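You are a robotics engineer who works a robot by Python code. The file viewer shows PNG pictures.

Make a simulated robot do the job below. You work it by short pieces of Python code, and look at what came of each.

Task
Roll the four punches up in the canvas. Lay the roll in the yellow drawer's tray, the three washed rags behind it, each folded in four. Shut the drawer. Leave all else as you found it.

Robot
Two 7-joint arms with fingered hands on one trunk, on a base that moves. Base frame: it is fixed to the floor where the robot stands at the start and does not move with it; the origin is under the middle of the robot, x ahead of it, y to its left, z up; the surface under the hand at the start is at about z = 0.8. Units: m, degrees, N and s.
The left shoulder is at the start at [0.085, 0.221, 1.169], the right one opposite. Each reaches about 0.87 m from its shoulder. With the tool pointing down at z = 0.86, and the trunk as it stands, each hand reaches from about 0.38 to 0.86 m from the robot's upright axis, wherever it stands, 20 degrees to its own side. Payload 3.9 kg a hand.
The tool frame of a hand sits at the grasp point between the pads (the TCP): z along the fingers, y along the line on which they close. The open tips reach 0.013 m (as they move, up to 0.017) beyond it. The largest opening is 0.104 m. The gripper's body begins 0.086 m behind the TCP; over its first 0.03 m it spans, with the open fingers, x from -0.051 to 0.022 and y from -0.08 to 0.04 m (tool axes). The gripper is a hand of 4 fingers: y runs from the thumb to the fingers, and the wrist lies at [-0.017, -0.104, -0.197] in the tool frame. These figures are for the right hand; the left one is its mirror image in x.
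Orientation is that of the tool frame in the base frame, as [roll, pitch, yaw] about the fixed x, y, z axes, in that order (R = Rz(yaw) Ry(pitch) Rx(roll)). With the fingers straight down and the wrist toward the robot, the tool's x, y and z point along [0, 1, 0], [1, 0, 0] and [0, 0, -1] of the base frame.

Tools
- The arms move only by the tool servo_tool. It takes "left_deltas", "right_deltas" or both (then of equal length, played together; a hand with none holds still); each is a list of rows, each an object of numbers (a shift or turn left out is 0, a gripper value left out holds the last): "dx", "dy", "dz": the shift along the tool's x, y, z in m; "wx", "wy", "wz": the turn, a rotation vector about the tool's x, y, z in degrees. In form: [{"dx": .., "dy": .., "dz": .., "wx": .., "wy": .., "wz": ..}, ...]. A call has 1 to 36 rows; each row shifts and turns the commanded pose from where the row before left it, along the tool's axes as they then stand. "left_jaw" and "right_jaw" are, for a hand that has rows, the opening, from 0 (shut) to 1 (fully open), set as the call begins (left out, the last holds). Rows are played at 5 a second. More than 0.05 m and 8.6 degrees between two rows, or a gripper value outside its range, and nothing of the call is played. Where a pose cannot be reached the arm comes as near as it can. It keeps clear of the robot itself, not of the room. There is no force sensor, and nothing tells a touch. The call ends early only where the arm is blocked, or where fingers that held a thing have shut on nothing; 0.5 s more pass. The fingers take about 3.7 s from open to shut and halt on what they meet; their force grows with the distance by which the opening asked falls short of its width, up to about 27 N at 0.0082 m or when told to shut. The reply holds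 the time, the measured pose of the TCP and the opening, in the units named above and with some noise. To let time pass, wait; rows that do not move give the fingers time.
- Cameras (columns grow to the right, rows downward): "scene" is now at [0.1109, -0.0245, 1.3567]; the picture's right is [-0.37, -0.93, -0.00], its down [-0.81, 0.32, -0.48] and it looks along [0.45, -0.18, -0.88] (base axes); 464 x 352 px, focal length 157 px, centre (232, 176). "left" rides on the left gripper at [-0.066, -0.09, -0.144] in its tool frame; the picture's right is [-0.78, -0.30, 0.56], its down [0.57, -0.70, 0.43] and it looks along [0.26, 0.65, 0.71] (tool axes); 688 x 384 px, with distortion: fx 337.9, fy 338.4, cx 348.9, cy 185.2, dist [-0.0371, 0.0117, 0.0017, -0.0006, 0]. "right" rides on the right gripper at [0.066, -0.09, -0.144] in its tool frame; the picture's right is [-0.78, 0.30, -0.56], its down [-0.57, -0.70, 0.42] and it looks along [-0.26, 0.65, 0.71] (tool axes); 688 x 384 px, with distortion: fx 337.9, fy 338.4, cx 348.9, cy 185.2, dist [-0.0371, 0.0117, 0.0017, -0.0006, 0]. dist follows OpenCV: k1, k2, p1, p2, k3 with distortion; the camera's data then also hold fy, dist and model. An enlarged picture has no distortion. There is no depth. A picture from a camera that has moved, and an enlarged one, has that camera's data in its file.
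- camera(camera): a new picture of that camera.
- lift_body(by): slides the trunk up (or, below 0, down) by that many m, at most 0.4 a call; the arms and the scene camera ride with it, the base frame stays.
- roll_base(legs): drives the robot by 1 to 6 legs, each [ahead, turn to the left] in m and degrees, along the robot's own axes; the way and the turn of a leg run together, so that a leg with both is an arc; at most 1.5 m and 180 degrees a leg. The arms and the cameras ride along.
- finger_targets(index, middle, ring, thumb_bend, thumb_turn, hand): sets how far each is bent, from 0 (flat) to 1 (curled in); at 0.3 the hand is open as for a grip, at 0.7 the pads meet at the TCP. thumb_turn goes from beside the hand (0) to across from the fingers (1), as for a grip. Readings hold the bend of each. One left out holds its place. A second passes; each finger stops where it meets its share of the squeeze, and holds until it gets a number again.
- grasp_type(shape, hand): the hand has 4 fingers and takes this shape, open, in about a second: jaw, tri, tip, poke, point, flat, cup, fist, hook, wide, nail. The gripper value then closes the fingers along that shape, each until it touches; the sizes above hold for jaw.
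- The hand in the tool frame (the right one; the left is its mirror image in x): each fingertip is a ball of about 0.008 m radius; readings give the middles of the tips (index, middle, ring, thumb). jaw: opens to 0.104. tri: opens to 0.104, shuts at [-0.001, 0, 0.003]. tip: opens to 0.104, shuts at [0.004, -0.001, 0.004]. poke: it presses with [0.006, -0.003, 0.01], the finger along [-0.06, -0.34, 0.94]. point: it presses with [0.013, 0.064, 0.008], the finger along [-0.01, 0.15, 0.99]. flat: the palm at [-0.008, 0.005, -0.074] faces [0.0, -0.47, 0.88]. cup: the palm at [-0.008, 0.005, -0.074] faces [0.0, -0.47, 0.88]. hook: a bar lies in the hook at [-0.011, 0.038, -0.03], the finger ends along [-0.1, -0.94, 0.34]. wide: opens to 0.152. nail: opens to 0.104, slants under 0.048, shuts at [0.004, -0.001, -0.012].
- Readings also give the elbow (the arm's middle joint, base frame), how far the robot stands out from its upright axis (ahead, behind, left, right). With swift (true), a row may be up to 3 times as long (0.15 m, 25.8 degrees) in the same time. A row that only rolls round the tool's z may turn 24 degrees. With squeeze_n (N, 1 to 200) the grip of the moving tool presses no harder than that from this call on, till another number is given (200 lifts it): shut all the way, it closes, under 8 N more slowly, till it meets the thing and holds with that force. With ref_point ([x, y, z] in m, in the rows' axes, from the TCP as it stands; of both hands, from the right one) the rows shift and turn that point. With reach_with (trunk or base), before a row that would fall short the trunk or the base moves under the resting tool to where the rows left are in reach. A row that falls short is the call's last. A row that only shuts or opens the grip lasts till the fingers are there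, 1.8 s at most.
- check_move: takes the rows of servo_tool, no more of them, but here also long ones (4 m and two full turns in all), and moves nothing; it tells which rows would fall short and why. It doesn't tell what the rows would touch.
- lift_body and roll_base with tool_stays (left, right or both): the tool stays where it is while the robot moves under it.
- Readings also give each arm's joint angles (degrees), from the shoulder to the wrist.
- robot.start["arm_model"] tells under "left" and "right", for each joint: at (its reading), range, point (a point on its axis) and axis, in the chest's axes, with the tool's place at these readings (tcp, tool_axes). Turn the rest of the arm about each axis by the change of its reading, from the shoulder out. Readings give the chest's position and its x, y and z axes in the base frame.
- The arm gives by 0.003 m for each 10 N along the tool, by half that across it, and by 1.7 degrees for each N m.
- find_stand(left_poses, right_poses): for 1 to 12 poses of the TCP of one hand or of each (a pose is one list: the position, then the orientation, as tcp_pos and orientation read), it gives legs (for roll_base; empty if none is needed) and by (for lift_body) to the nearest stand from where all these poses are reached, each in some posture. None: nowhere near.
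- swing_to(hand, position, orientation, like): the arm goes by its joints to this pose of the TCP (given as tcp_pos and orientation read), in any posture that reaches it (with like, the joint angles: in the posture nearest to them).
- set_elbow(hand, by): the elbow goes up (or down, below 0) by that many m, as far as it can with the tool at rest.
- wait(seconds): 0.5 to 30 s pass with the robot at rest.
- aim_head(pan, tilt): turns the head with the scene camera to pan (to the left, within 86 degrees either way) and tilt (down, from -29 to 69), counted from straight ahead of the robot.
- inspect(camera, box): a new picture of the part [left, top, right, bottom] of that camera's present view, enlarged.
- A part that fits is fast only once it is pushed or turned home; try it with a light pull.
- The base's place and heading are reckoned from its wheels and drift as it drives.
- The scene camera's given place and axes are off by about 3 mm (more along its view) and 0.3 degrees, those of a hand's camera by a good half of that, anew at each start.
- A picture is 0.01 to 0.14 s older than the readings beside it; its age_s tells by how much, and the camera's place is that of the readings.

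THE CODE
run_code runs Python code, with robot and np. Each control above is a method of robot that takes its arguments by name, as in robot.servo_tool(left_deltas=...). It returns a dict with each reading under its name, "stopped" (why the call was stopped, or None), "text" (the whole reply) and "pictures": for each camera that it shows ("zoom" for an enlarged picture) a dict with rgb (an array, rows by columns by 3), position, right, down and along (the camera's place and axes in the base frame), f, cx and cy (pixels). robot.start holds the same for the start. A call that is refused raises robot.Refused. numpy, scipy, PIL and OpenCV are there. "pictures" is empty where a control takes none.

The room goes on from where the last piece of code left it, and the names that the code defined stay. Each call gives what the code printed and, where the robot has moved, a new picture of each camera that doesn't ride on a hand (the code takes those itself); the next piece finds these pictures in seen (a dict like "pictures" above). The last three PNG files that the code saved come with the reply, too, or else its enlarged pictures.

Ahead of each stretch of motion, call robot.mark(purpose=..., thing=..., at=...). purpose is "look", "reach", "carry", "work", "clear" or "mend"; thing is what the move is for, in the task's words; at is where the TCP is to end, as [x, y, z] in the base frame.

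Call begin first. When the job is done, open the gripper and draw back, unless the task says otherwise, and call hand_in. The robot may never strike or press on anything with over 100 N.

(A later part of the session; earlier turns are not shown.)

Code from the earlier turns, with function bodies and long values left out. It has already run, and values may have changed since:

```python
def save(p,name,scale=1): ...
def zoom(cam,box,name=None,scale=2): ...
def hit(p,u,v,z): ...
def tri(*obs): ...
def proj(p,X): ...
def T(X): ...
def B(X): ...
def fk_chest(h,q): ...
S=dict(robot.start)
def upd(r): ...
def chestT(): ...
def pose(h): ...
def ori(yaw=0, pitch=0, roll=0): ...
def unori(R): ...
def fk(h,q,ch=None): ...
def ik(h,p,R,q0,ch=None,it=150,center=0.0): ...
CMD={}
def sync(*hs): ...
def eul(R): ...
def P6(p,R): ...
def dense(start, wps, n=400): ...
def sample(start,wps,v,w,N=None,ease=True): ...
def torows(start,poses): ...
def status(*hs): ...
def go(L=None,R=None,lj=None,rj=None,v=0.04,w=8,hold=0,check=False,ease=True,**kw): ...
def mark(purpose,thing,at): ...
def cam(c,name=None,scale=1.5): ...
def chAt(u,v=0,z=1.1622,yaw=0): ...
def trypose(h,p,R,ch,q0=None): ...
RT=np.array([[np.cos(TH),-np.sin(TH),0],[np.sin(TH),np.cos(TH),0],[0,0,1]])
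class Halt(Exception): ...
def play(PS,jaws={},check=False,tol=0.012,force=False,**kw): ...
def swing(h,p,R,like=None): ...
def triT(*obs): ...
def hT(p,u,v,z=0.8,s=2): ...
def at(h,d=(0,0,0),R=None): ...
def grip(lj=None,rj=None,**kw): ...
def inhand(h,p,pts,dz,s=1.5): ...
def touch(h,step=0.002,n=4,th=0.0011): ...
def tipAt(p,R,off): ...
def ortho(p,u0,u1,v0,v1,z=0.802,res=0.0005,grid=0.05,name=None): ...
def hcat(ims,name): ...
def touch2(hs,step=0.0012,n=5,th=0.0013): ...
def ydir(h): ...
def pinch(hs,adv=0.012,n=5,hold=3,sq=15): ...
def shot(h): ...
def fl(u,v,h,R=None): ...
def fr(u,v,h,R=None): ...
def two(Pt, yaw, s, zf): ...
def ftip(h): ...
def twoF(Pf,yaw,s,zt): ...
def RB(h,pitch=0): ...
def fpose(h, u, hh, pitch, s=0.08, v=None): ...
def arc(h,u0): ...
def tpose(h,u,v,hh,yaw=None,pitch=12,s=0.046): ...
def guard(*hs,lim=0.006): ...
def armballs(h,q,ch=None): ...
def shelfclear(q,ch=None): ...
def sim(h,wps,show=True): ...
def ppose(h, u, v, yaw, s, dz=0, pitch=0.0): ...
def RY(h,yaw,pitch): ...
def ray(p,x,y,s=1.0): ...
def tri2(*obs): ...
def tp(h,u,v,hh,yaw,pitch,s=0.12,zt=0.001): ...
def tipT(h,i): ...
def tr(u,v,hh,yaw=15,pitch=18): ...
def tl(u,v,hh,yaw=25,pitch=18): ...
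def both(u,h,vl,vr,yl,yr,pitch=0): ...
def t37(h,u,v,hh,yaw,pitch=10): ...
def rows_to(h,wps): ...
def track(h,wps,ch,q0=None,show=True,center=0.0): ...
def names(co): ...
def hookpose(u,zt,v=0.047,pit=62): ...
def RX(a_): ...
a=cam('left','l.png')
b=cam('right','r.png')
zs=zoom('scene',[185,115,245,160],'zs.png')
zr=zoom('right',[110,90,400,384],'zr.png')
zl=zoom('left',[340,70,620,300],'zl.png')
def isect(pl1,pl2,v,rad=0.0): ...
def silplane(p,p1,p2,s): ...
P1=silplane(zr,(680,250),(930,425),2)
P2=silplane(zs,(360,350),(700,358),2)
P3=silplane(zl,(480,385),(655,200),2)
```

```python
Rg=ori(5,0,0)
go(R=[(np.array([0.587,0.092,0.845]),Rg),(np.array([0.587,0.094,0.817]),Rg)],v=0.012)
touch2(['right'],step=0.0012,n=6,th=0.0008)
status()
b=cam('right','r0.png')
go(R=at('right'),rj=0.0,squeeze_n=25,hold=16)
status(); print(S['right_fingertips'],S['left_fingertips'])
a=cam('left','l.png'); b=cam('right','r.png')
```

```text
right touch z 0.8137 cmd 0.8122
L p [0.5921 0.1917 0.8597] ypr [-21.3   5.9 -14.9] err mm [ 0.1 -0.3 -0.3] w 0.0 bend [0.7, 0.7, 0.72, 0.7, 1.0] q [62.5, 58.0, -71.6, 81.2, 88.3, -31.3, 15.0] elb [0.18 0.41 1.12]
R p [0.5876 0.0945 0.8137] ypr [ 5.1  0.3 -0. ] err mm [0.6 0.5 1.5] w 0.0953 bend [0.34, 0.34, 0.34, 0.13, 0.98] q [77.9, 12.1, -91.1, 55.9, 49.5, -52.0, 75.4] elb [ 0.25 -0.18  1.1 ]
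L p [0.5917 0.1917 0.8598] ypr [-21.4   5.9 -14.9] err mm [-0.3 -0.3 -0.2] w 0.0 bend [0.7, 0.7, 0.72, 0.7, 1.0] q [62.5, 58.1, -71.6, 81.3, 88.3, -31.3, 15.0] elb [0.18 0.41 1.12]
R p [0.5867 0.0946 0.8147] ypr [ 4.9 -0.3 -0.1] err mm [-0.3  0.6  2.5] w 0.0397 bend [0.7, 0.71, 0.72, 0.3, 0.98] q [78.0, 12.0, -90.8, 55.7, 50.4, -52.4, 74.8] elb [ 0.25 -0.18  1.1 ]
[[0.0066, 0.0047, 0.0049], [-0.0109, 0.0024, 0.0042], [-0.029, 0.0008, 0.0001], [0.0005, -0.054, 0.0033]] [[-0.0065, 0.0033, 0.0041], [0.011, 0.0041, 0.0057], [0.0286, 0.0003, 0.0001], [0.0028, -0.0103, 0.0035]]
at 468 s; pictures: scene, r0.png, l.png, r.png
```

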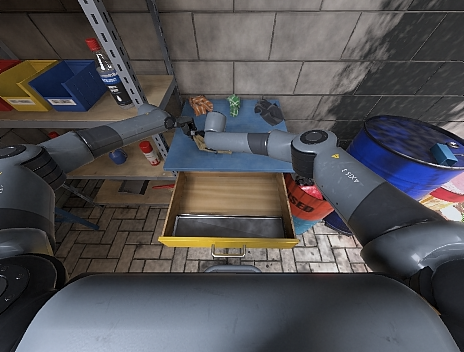

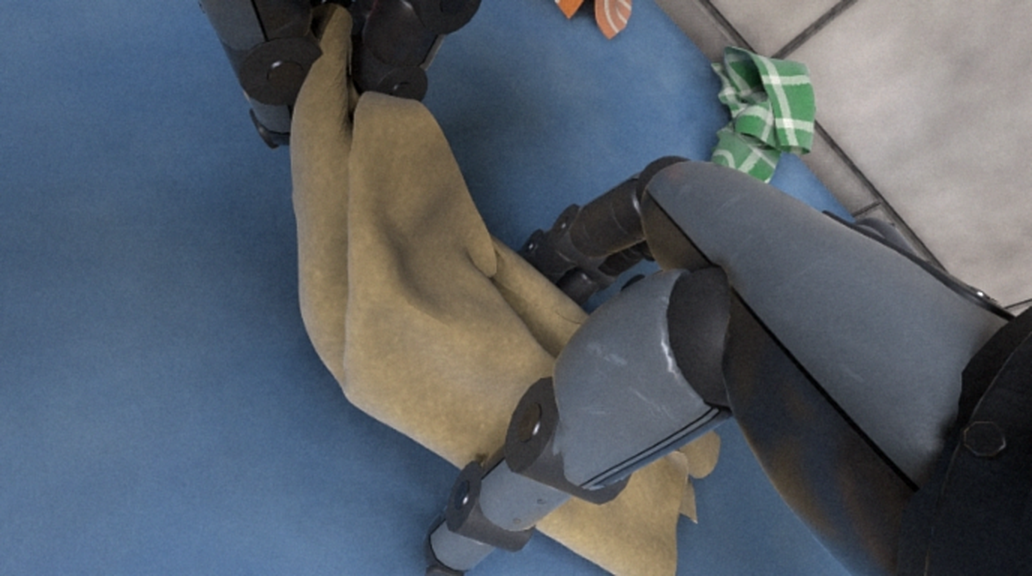

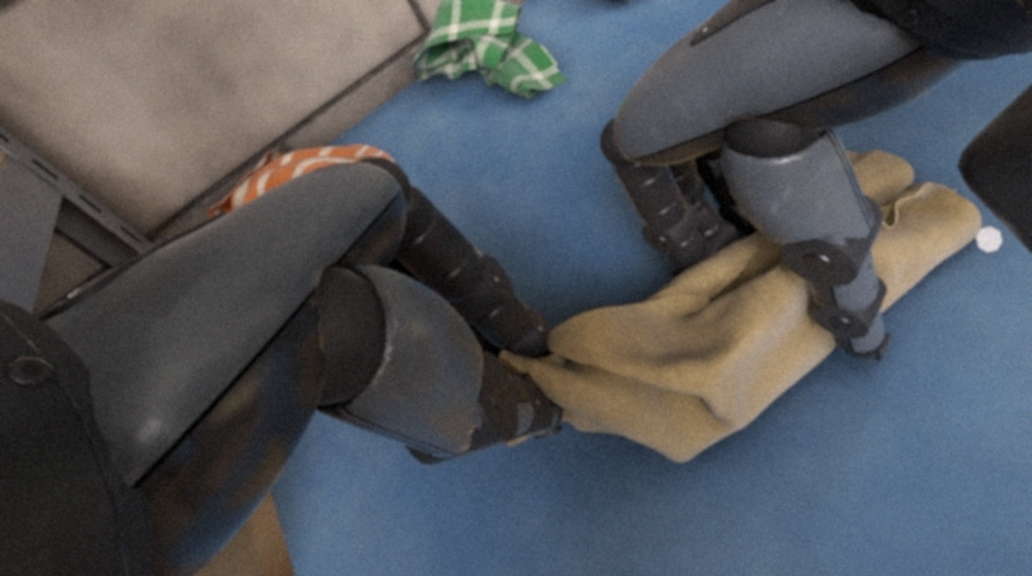

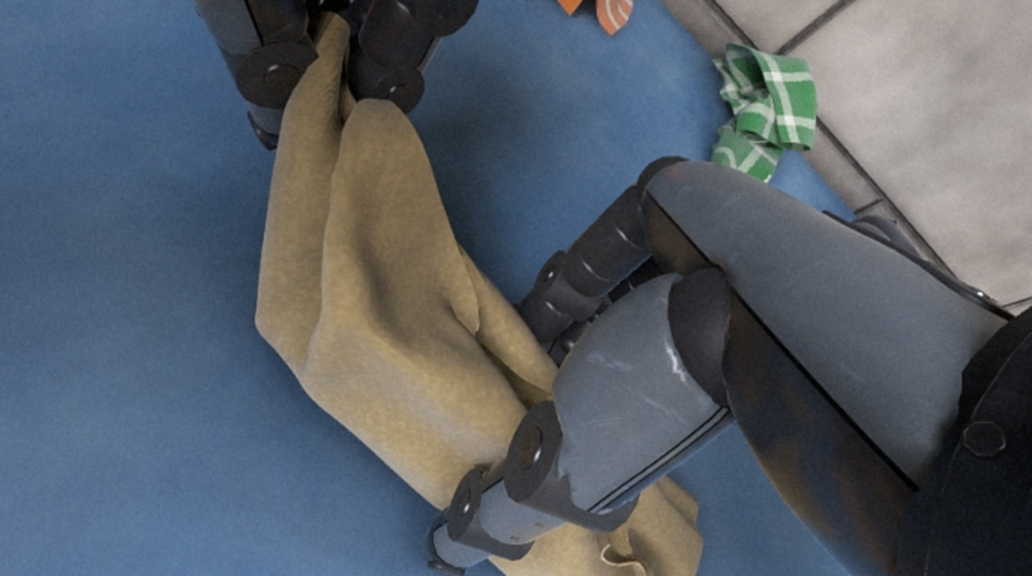

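```python
go(R=at('right',(-0.004,0,0.0042)),v=0.0014,hold=8)
status(); print(S['right_fingertips'],S['left_fingertips'])
a=cam('left','l.png'); b=cam('right','r.png'); zs=zoom('scene',[185,120,245,165],'zs.png')
```

```text
L p [0.5918 0.1917 0.8596] ypr [-21.4   5.9 -14.9] err mm [-0.2 -0.3 -0.4] w 0.0 bend [0.7, 0.7, 0.72, 0.7, 1.0] q [62.4, 58.1, -71.6, 81.3, 88.3, -31.3, 15.0] elb [0.18 0.41 1.12]
R p [0.5837 0.095  0.82  ] ypr [ 5.1 -0.   0.1] err mm [0.7 1.  3.6] w 0.0394 bend [0.71, 0.72, 0.72, 0.37, 0.98] q [78.2, 13.2, -90.5, 58.2, 49.5, -53.2, 75.8] elb [ 0.25 -0.19  1.1 ]
[[0.0072, 0.003, 0.0039], [-0.0121, 0.0009, 0.0029], [-0.029, 0.0008, 0.0001], [0.0004, -0.0543, 0.0027]] [[-0.0065, 0.0033, 0.0041], [0.011, 0.0041, 0.0057], [0.0286, 0.0003, 0.0001], [0.0028, -0.0103, 0.0035]]
at 471 s; pictures: scene, l.png, r.png, zs.png
```

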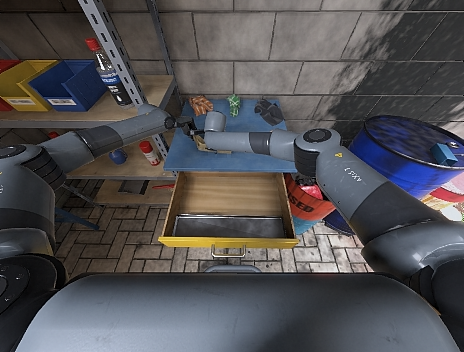

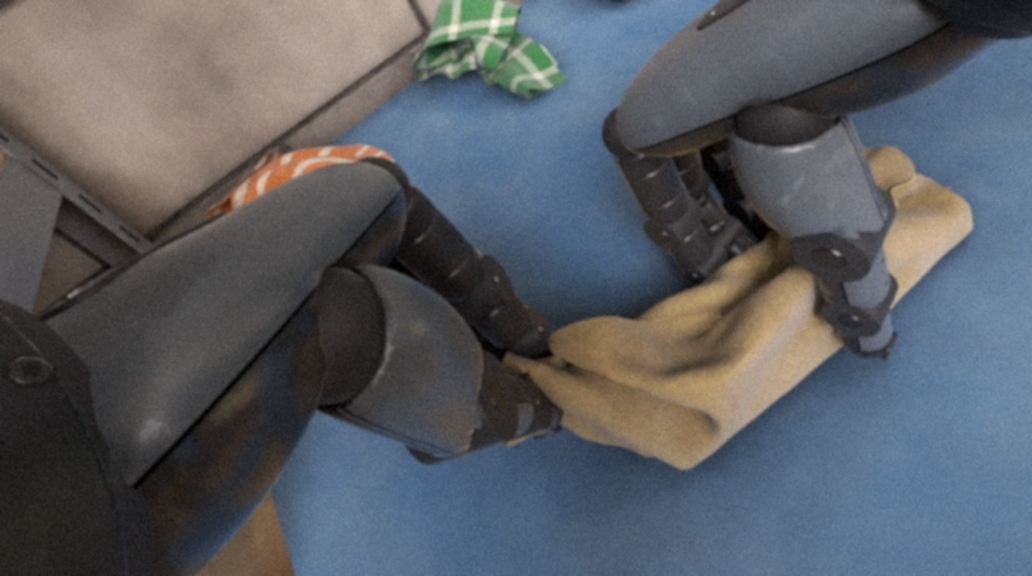

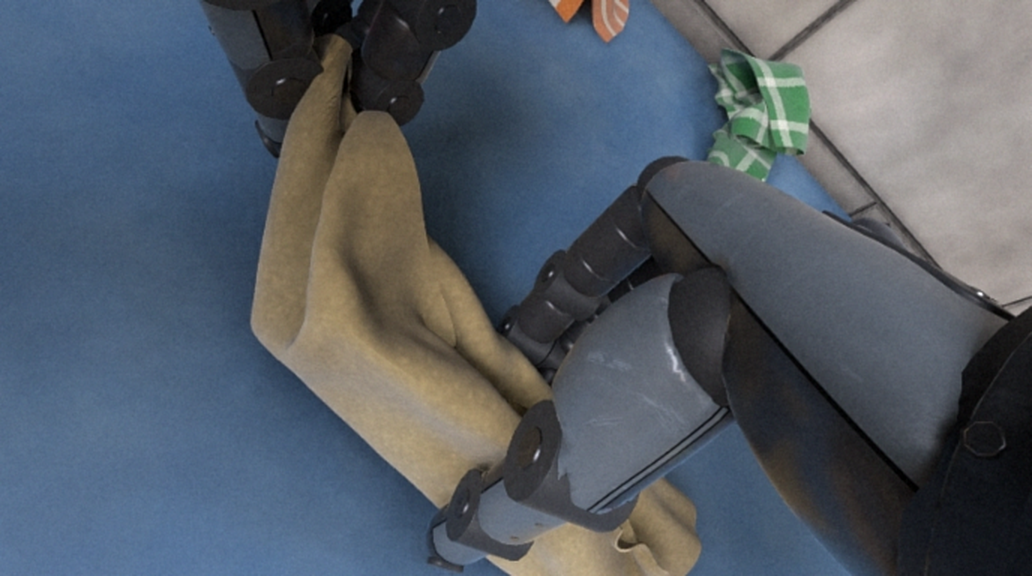

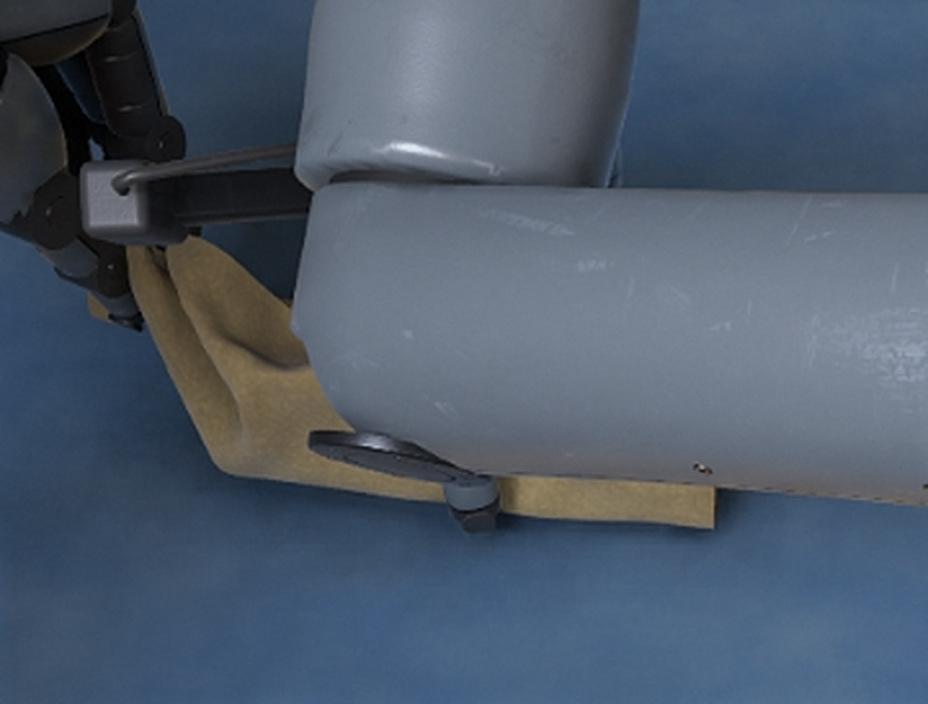

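```python
status()
pr=cam('right','r0.png'); pl=cam('left','l0.png'); ps=cam('scene','s0.png',scale=2.5)
```

```text
L p [0.5918 0.1917 0.8596] ypr [-21.4   5.9 -14.9] err mm [-0.2 -0.3 -0.4] w 0.0 bend [0.7, 0.7, 0.72, 0.7, 1.0] q [62.4, 58.1, -71.6, 81.3, 88.3, -31.3, 15.0] elb [0.18 0.41 1.12]
R p [0.5837 0.095  0.82  ] ypr [ 5.1 -0.   0.1] err mm [0.7 1.  3.6] w 0.0394 bend [0.71, 0.72, 0.72, 0.37, 0.98] q [78.2, 13.2, -90.5, 58.2, 49.5, -53.2, 75.8] elb [ 0.25 -0.19  1.1 ]
at 471 s; pictures: r0.png, l0.png, s0.png
```

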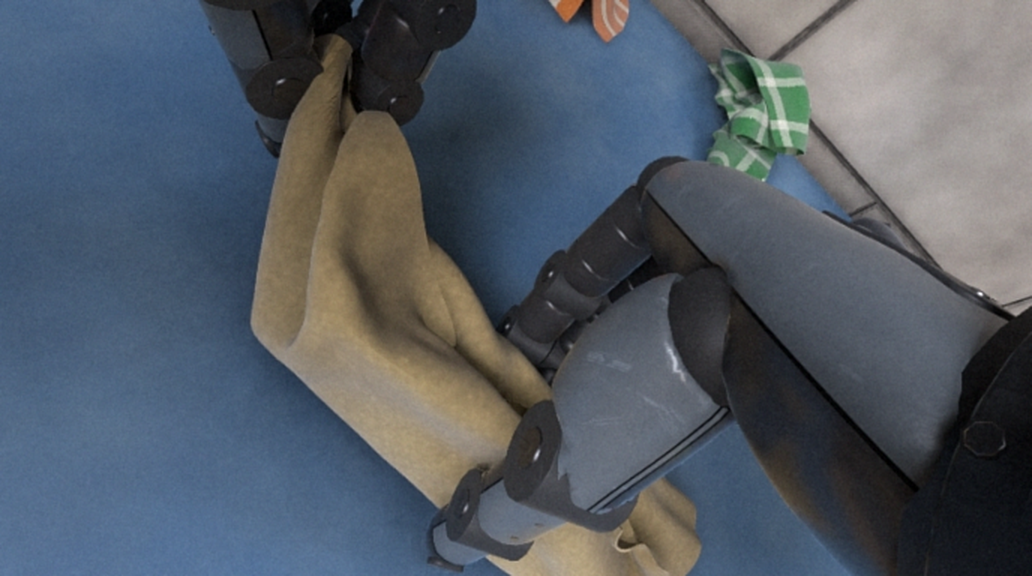

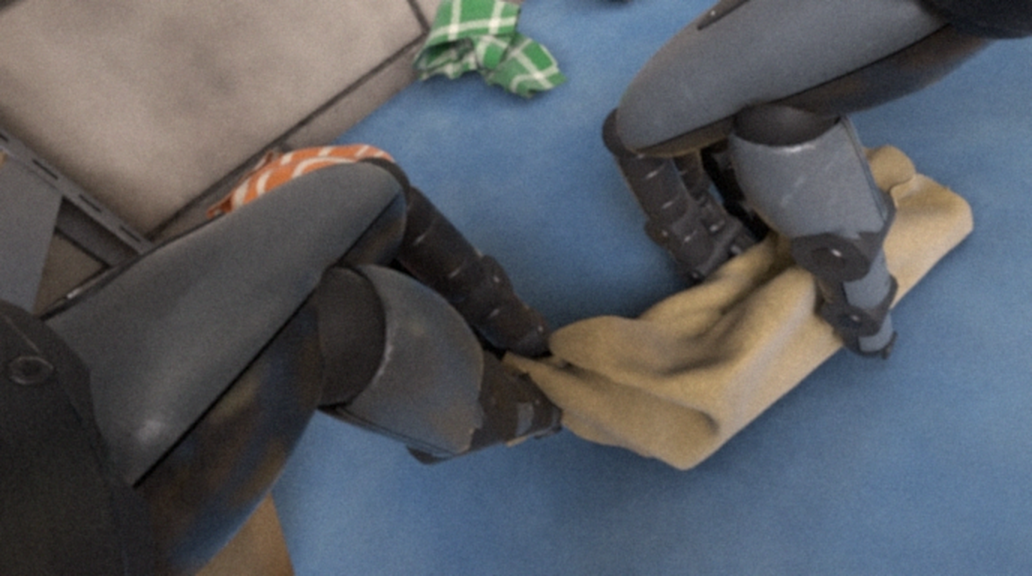

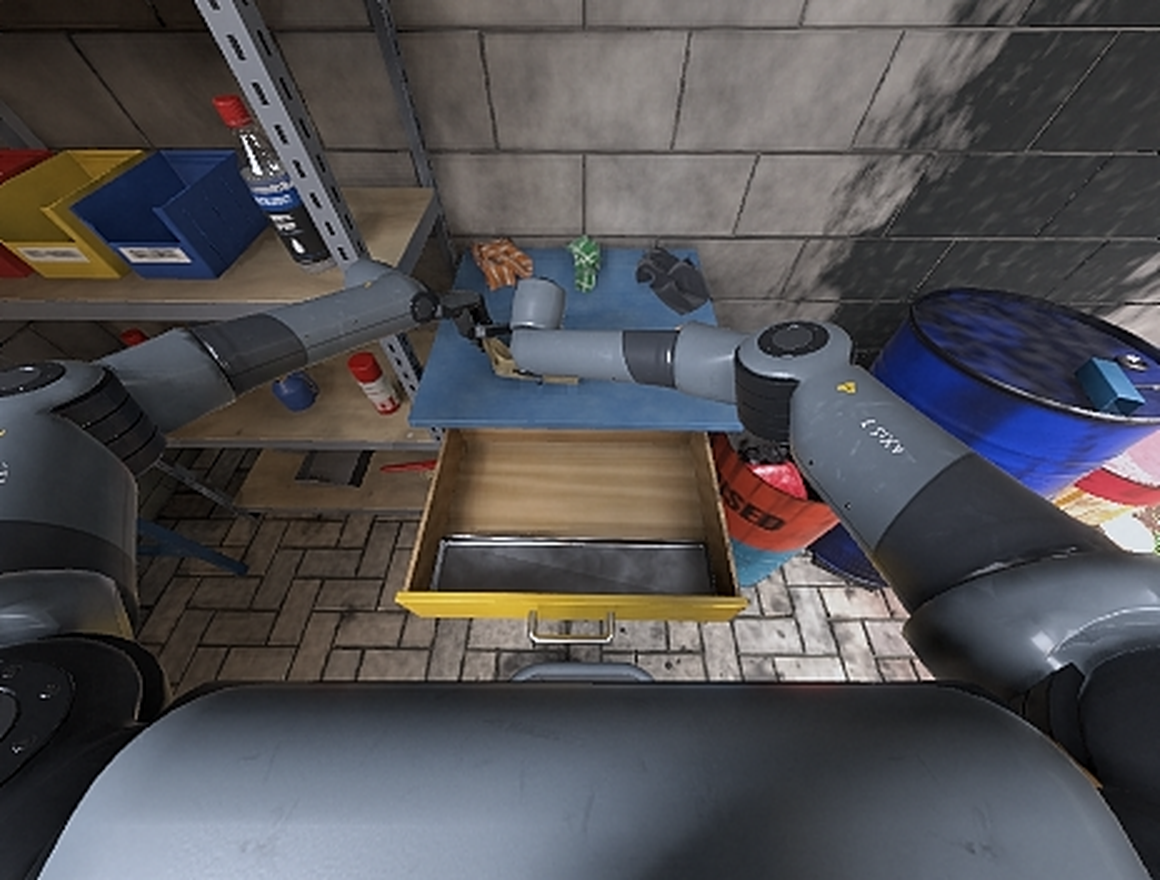

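```python
for i in range(4): print(i,np.round(tipT('right',i),4), S['right_fingertips'][i])
print(CMD['right'][0])
z1=zoom('left',[400,60,680,260],'z1.png',scale=1.6)
z2=zoom('right',[220,150,500,384],'z2.png',scale=1.6)
```

```text
0 [0.586  0.1025 0.8161] [0.0072, 0.003, 0.0039]
1 [0.5857 0.0831 0.8171] [-0.0121, 0.0009, 0.0029]
2 [0.5871 0.0662 0.8198] [-0.029, 0.0008, 0.0001]
3 [0.5296 0.0906 0.8173] [0.0004, -0.0543, 0.0027]
[0.583  0.094  0.8164]
at 471 s; pictures: z1.png, z2.png
```

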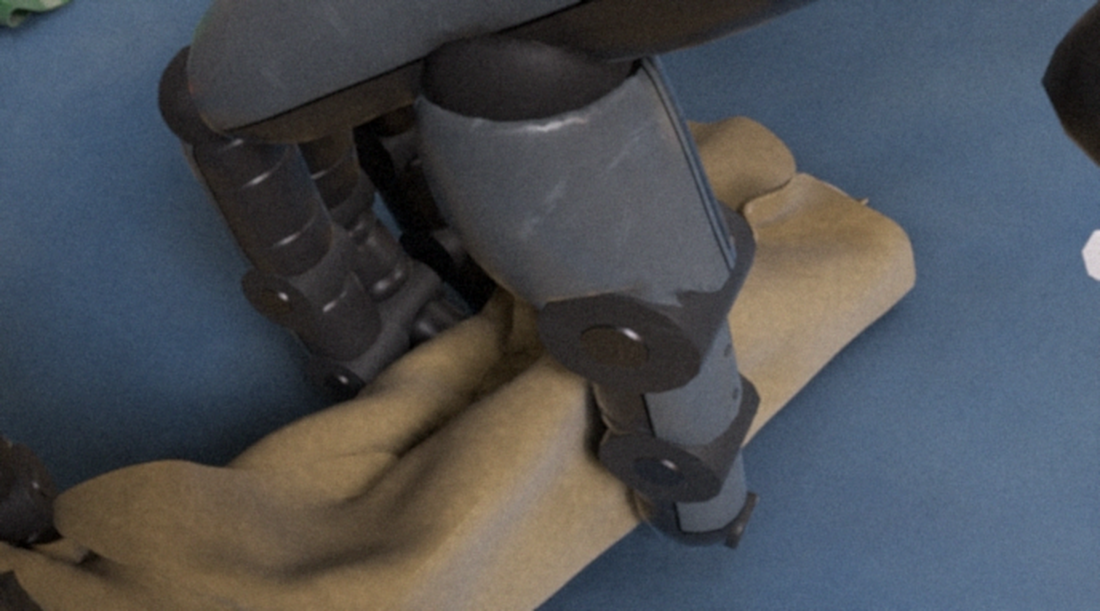

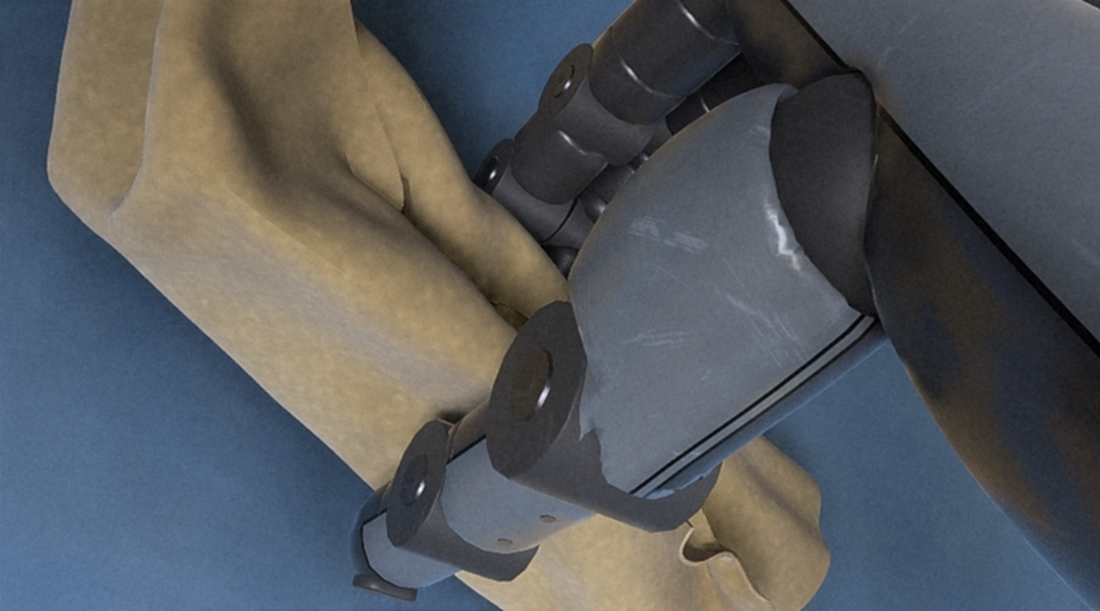

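```python
print('kink',tri2((pr,258,332,1.5),(pl,686,468,1.5)))
print('kink2',tri2((pr,290,345,1.5),(pl,712,432,1.5)))
print('nail',tri2((z2,385,588,1.6),(z1,742,520,1.6)))
print('joint',tri2((z2,415,485,1.6),(z1,660,468,1.6)))
print('roll edge at thumb', tri2((z2,380,487,1.6),(z1,637,520,1.6)))
for z in (0.802,0.81,0.82,0.83):
    print(z,'R edge',np.round(hT(z2,200,345,z,1.6),4),np.round(hT(z2,380,487,z,1.6),4),np.round(hT(z2,480,597,z,1.6),4),'L edge',np.round(hT(z1,550,597,z,1.6),4),np.round(hT(z1,637,520,z,1.6),4),np.round(hT(z1,760,425,z,1.6),4),np.round(hT(z1,912,287,z,1.6),4))
print(np.round(T(pr['position']),3),np.round(T(pl['position']),3))
```

```text
kink (array([0.5472, 0.1704, 0.8137]), np.float64(0.4))
kink2 (array([0.5407, 0.16  , 0.837 ]), np.float64(0.8))
nail (array([0.5208, 0.0945, 0.8282]), np.float64(0.2))
joint (array([0.5293, 0.105 , 0.8477]), np.float64(0.7))
roll edge at thumb (array([0.5348, 0.0993, 0.8201]), np.float64(0.3))
0.802 R edge [0.5427 0.1352 0.802 ] [0.5402 0.0926 0.802 ] [0.5342 0.0649 0.802 ] L edge [0.5424 0.1133 0.802 ] [0.5402 0.0889 0.802 ] [0.5352 0.0561 0.802 ] [0.5314 0.0089 0.802 ]
0.81 R edge [0.54   0.1361 0.81  ] [0.5377 0.0956 0.81  ] [0.532  0.0692 0.81  ] L edge [0.5401 0.1169 0.81  ] [0.5379 0.0935 0.81  ] [0.5332 0.062  0.81  ] [0.5295 0.0167 0.81  ]
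0.82 R edge [0.5367 0.1372 0.82  ] [0.5345 0.0993 0.82  ] [0.5292 0.0746 0.82  ] L edge [0.5371 0.1215 0.82  ] [0.5351 0.0992 0.82  ] [0.5306 0.0693 0.82  ] [0.5272 0.0263 0.82  ]
0.83 R edge [0.5334 0.1383 0.83  ] [0.5313 0.103  0.83  ] [0.5264 0.0801 0.83  ] L edge [0.5342 0.126  0.83  ] [0.5323 0.1049 0.83  ] [0.5281 0.0766 0.83  ] [0.5248 0.036  0.83  ]
[0.489 0.153 0.964] [0.483 0.205 1.005]
at 471 s; pictures: none, as the robot has not moved
```

```python
mark('carry','canvas roll',(0.583,0.094,0.835))
go(L=at('left',(-0.012,0,0.008)),R=at('right',(0,0,0.018)),v=0.003)
status()
for i in range(4): print(i,np.round(tipT('right',i),4), S['right_fingertips'][i])
pr=cam('right','r0.png'); pl=cam('left','l0.png')
```

```text
L p [0.5804 0.192  0.8665] ypr [-21.2   5.8 -15. ] err mm [ 0.4  0.  -1.5] w 0.0 bend [0.7, 0.7, 0.72, 0.7, 1.0] q [62.1, 61.0, -71.8, 85.8, 86.0, -31.0, 18.4] elb [0.17 0.42 1.13]
R p [0.5829 0.0948 0.8335] ypr [ 5.2 -0.1  0. ] err mm [-0.1  0.8 -0.9] w 0.0011 bend [0.73, 0.73, 0.72, 0.34, 0.99] q [79.1, 14.7, -89.4, 60.7, 49.8, -54.8, 75.5] elb [ 0.26 -0.19  1.11]
0 [0.5784 0.1005 0.8331] [0.0061, -0.004, 0.0004]
1 [0.5811 0.0834 0.832 ] [-0.0112, -0.0029, 0.0015]
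2 [0.5864 0.066  0.8334] [-0.029, 0.0008, 0.0001]
3 [0.5458 0.0926 0.8281] [0.0012, -0.0372, 0.0055]
at 474 s; pictures: scene, r0.png, l0.png
```

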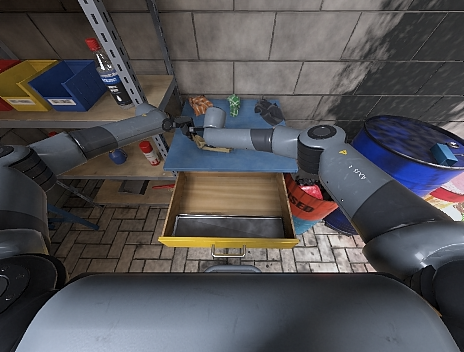

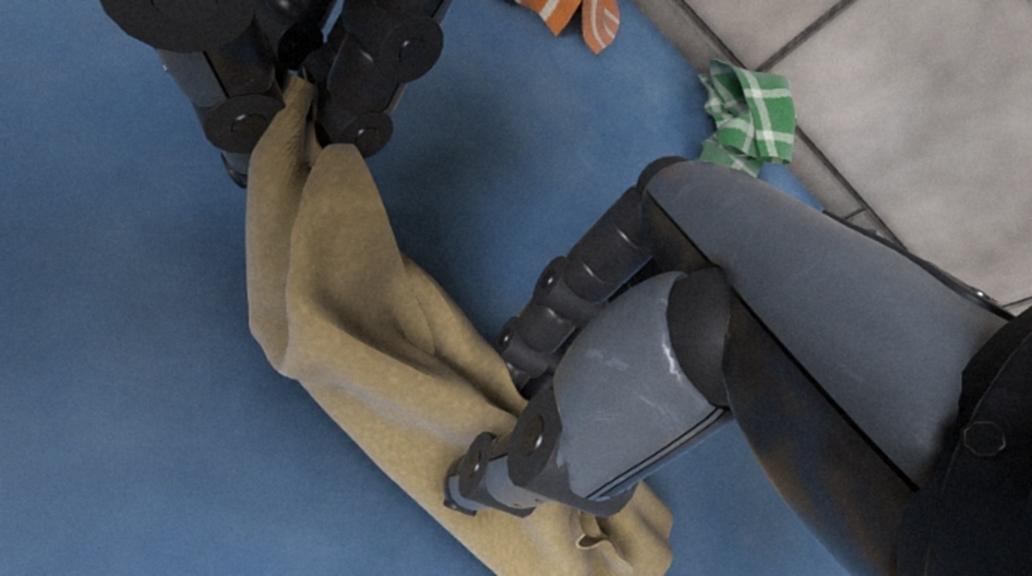

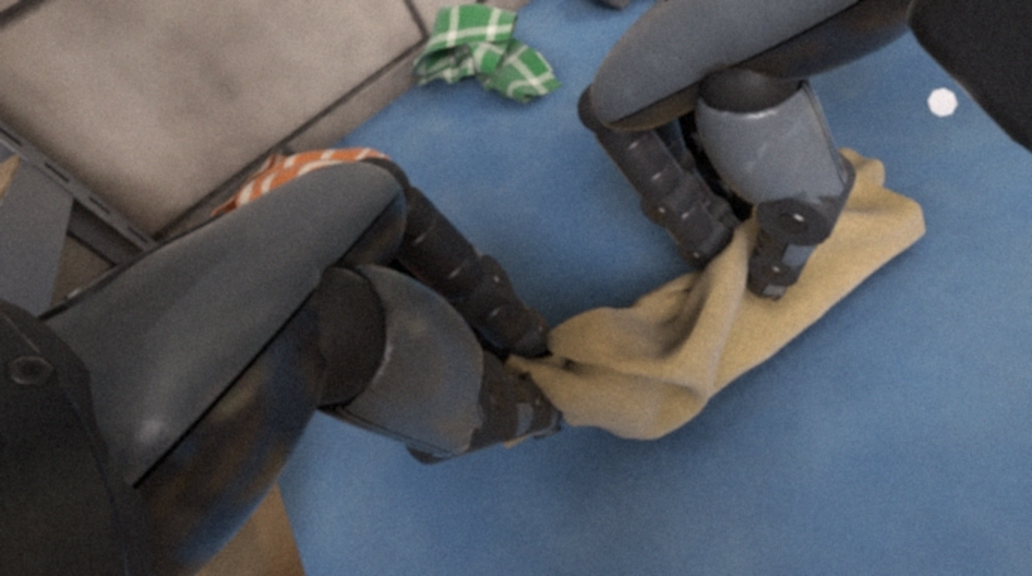

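```python
z1=zoom('left',[380,70,660,310],'z1.png',scale=1.8)
z2=zoom('right',[190,150,490,384],'z2.png',scale=1.8)
z3=zoom('scene',[180,115,250,165],'z3.png',scale=2)
status()
```

```text
L p [0.5804 0.192  0.8665] ypr [-21.2   5.8 -15. ] err mm [ 0.4  0.  -1.5] w 0.0 bend [0.7, 0.7, 0.72, 0.7, 1.0] q [62.1, 61.0, -71.8, 85.8, 86.0, -31.0, 18.4] elb [0.17 0.42 1.13]
R p [0.5829 0.0948 0.8335] ypr [ 5.2 -0.1  0. ] err mm [-0.1  0.8 -0.9] w 0.0011 bend [0.73, 0.73, 0.72, 0.34, 0.99] q [79.1, 14.7, -89.4, 60.7, 49.8, -54.8, 75.5] elb [ 0.26 -0.19  1.11]
at 475 s; pictures: z1.png, z2.png, z3.png
```

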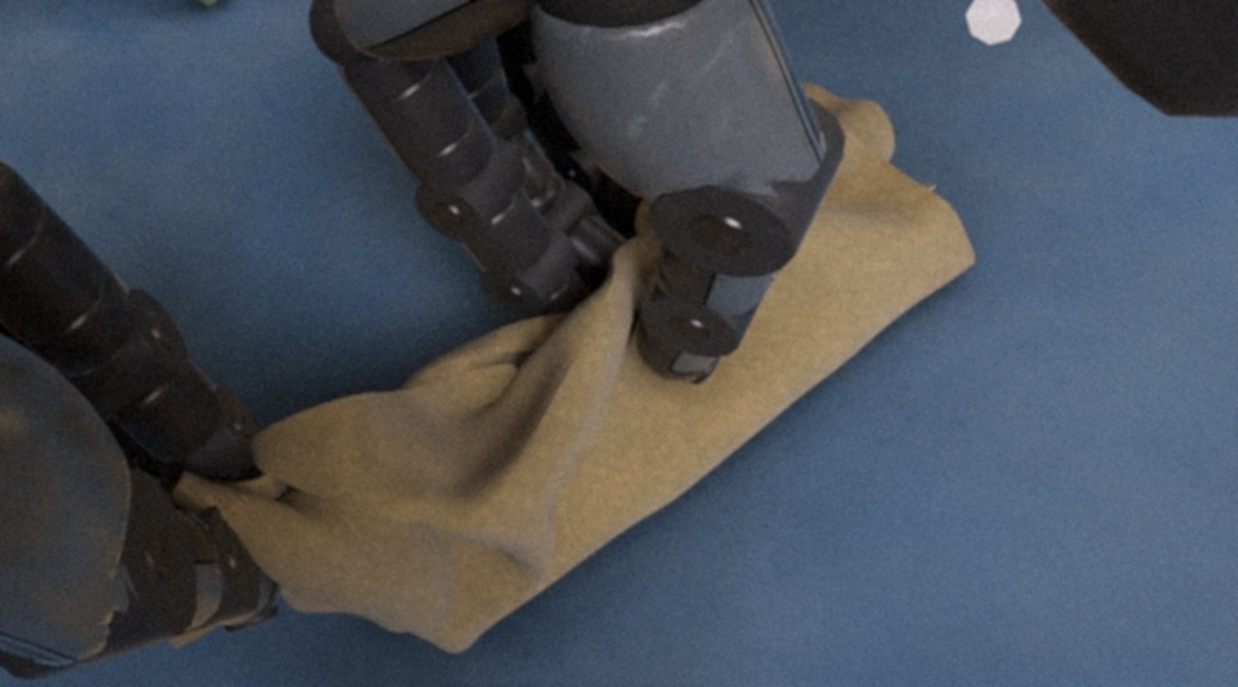

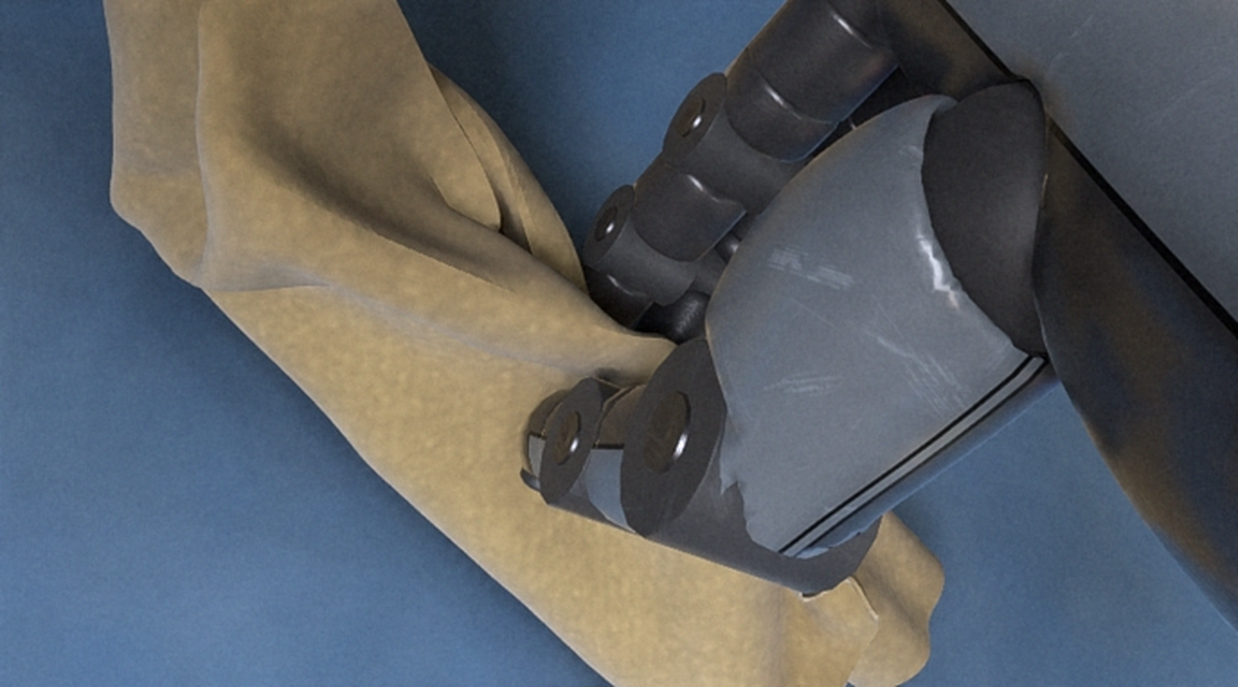

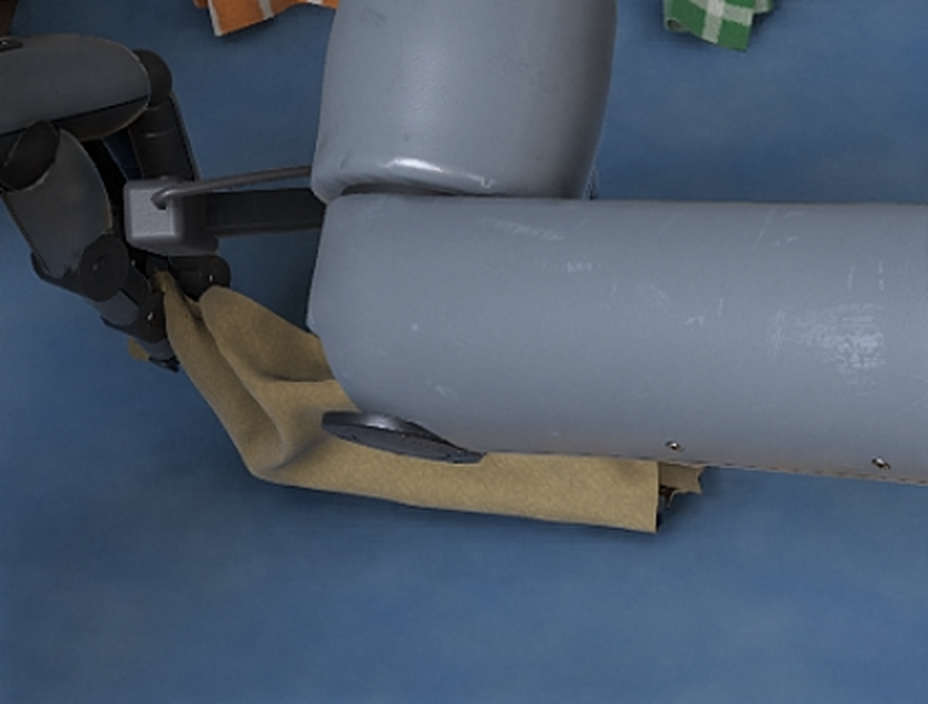

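```python
mark('carry','canvas roll',(0.578,0.094,0.856))
go(L=at('left',(-0.010,0,0.012)),R=at('right',(-0.004,0,0.021)),v=0.004)
status()
for i in range(4): print(i,np.round(tipT('right',i),4), S['right_fingertips'][i])
z1=zoom('left',[380,70,660,310],'z1.png',scale=1.8)
z2=zoom('right',[190,150,490,384],'z2.png',scale=1.8)
z3=zoom('scene',[180,115,250,165],'z3.png',scale=2)
```

```text
L p [0.5705 0.1924 0.8791] ypr [-21.3   5.8 -15. ] err mm [ 0.5  0.4 -0.9] w 0.0 bend [0.7, 0.7, 0.72, 0.7, 1.0] q [63.1, 64.0, -72.9, 90.0, 85.4, -30.8, 21.2] elb [0.16 0.43 1.14]
R p [0.5788 0.0951 0.8534] ypr [ 5.1 -0.  -0. ] err mm [-0.2  1.1 -2. ] w 0.0022 bend [0.72, 0.73, 0.72, 0.6, 1.0] q [80.2, 17.0, -87.9, 64.8, 50.0, -57.4, 75.8] elb [ 0.26 -0.2   1.12]
0 [0.573  0.1012 0.8523] [0.0066, -0.0052, 0.0011]
1 [0.5746 0.0842 0.8508] [-0.0105, -0.0051, 0.0026]
2 [0.5822 0.0663 0.8533] [-0.029, 0.0008, 0.0001]
3 [0.558  0.0929 0.8515] [-0.0003, -0.0209, 0.0019]
at 478 s; pictures: scene, z1.png, z2.png, z3.png
```

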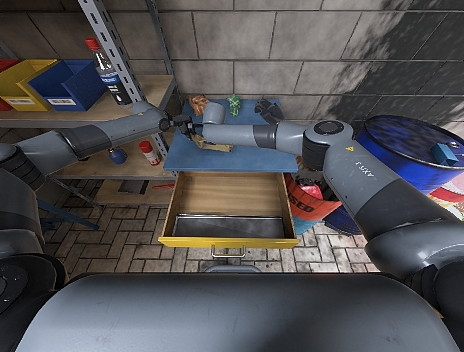

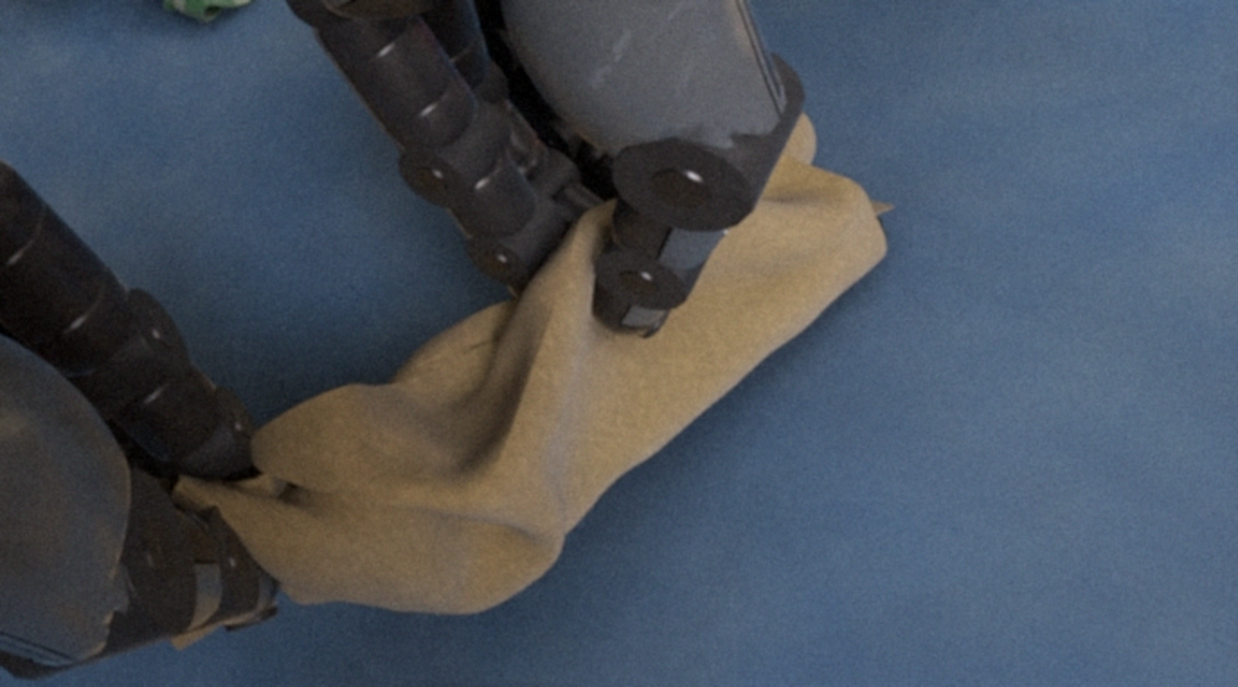

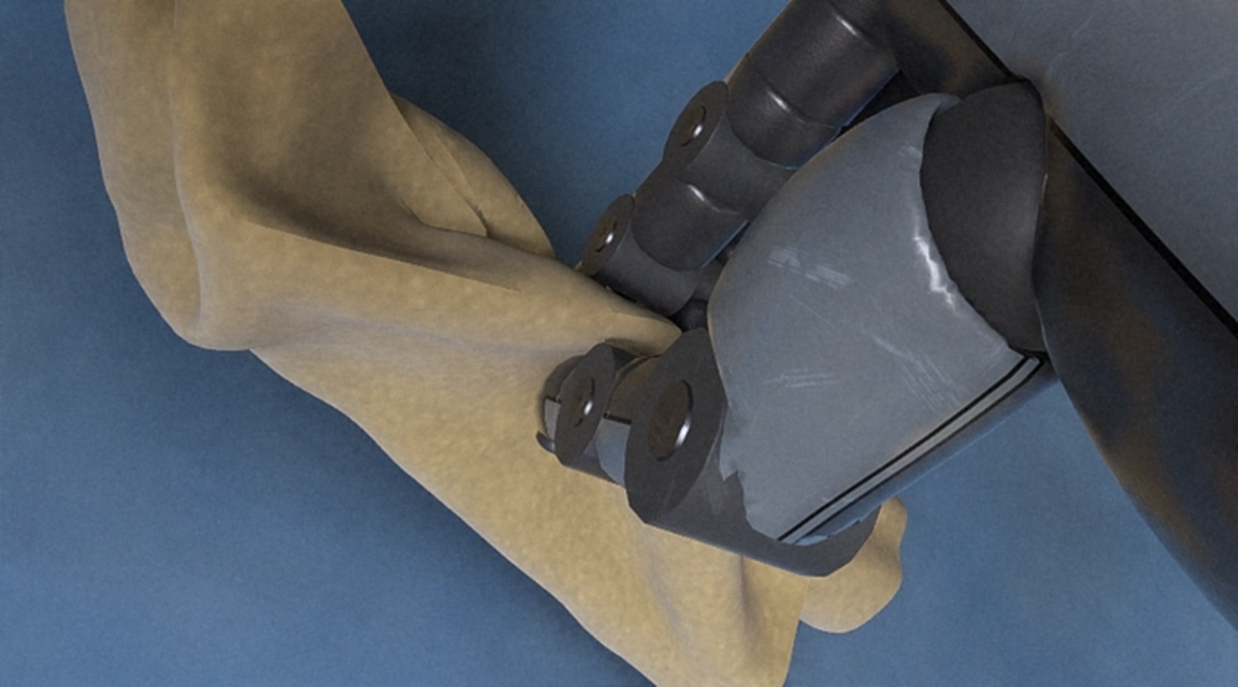

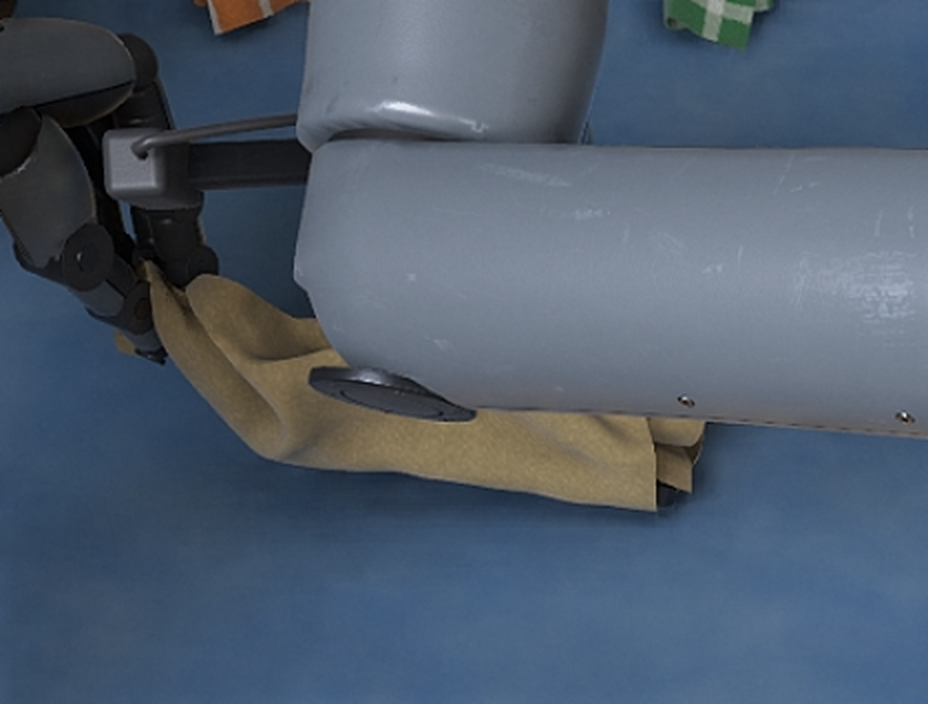

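```python
print('end corner',tri2((z1,884,252,1.8),(z3,657,511,2)))
print('pin corner',tri2((z1,545,570,1.8),(z2,200,345,1.8)))
mark('carry','canvas roll',(0.572,0.094,0.876))
go(L=[((np.array([0.566,0.203,0.868])),CMD['left'][1]),((np.array([0.562,0.211,0.852])),CMD['left'][1])],R=[at('right',(-0.002,0,0.005)),at('right',(-0.006,0,0.021))],v=0.005)
status()
for i in range(4): print(i,np.round(tipT('right',i),4), S['right_fingertips'][i])
z1=cam('left','z1.png')
z2=cam('right','z2.png')
z3=zoom('scene',[180,115,250,165],'z3.png',scale=2)
```

```text
end corner (array([0.5399, 0.0179, 0.8044]), np.float64(3.1))
pin corner (array([0.535 , 0.1498, 0.8391]), np.float64(0.1))
L p [0.5631 0.2091 0.8523] ypr [-21.4   5.9 -15.1] err mm [ 1.1 -1.9  0.3] w 0.0 bend [0.7, 0.7, 0.72, 0.7, 1.0] q [59.9, 64.5, -72.7, 89.2, 86.6, -28.3, 17.6] elb [0.16 0.44 1.13]
R p [0.5723 0.0965 0.8732] ypr [ 5.2 -0.1  0.1] err mm [-0.7  2.5 -3.2] w 0.0011 bend [0.72, 0.74, 0.72, 0.6, 1.0] q [82.1, 19.2, -87.7, 68.9, 51.2, -59.4, 76.9] elb [ 0.26 -0.21  1.13]
0 [0.5685 0.1023 0.8724] [0.0061, -0.0032, 0.0008]
1 [0.5675 0.0853 0.8716] [-0.0108, -0.0058, 0.0016]
2 [0.5757 0.0677 0.873 ] [-0.029, 0.0008, 0.0001]
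3 [0.5525 0.0955 0.8716] [0.0007, -0.0198, 0.0016]
at 480 s; pictures: scene, z1.png, z2.png, z3.png
```

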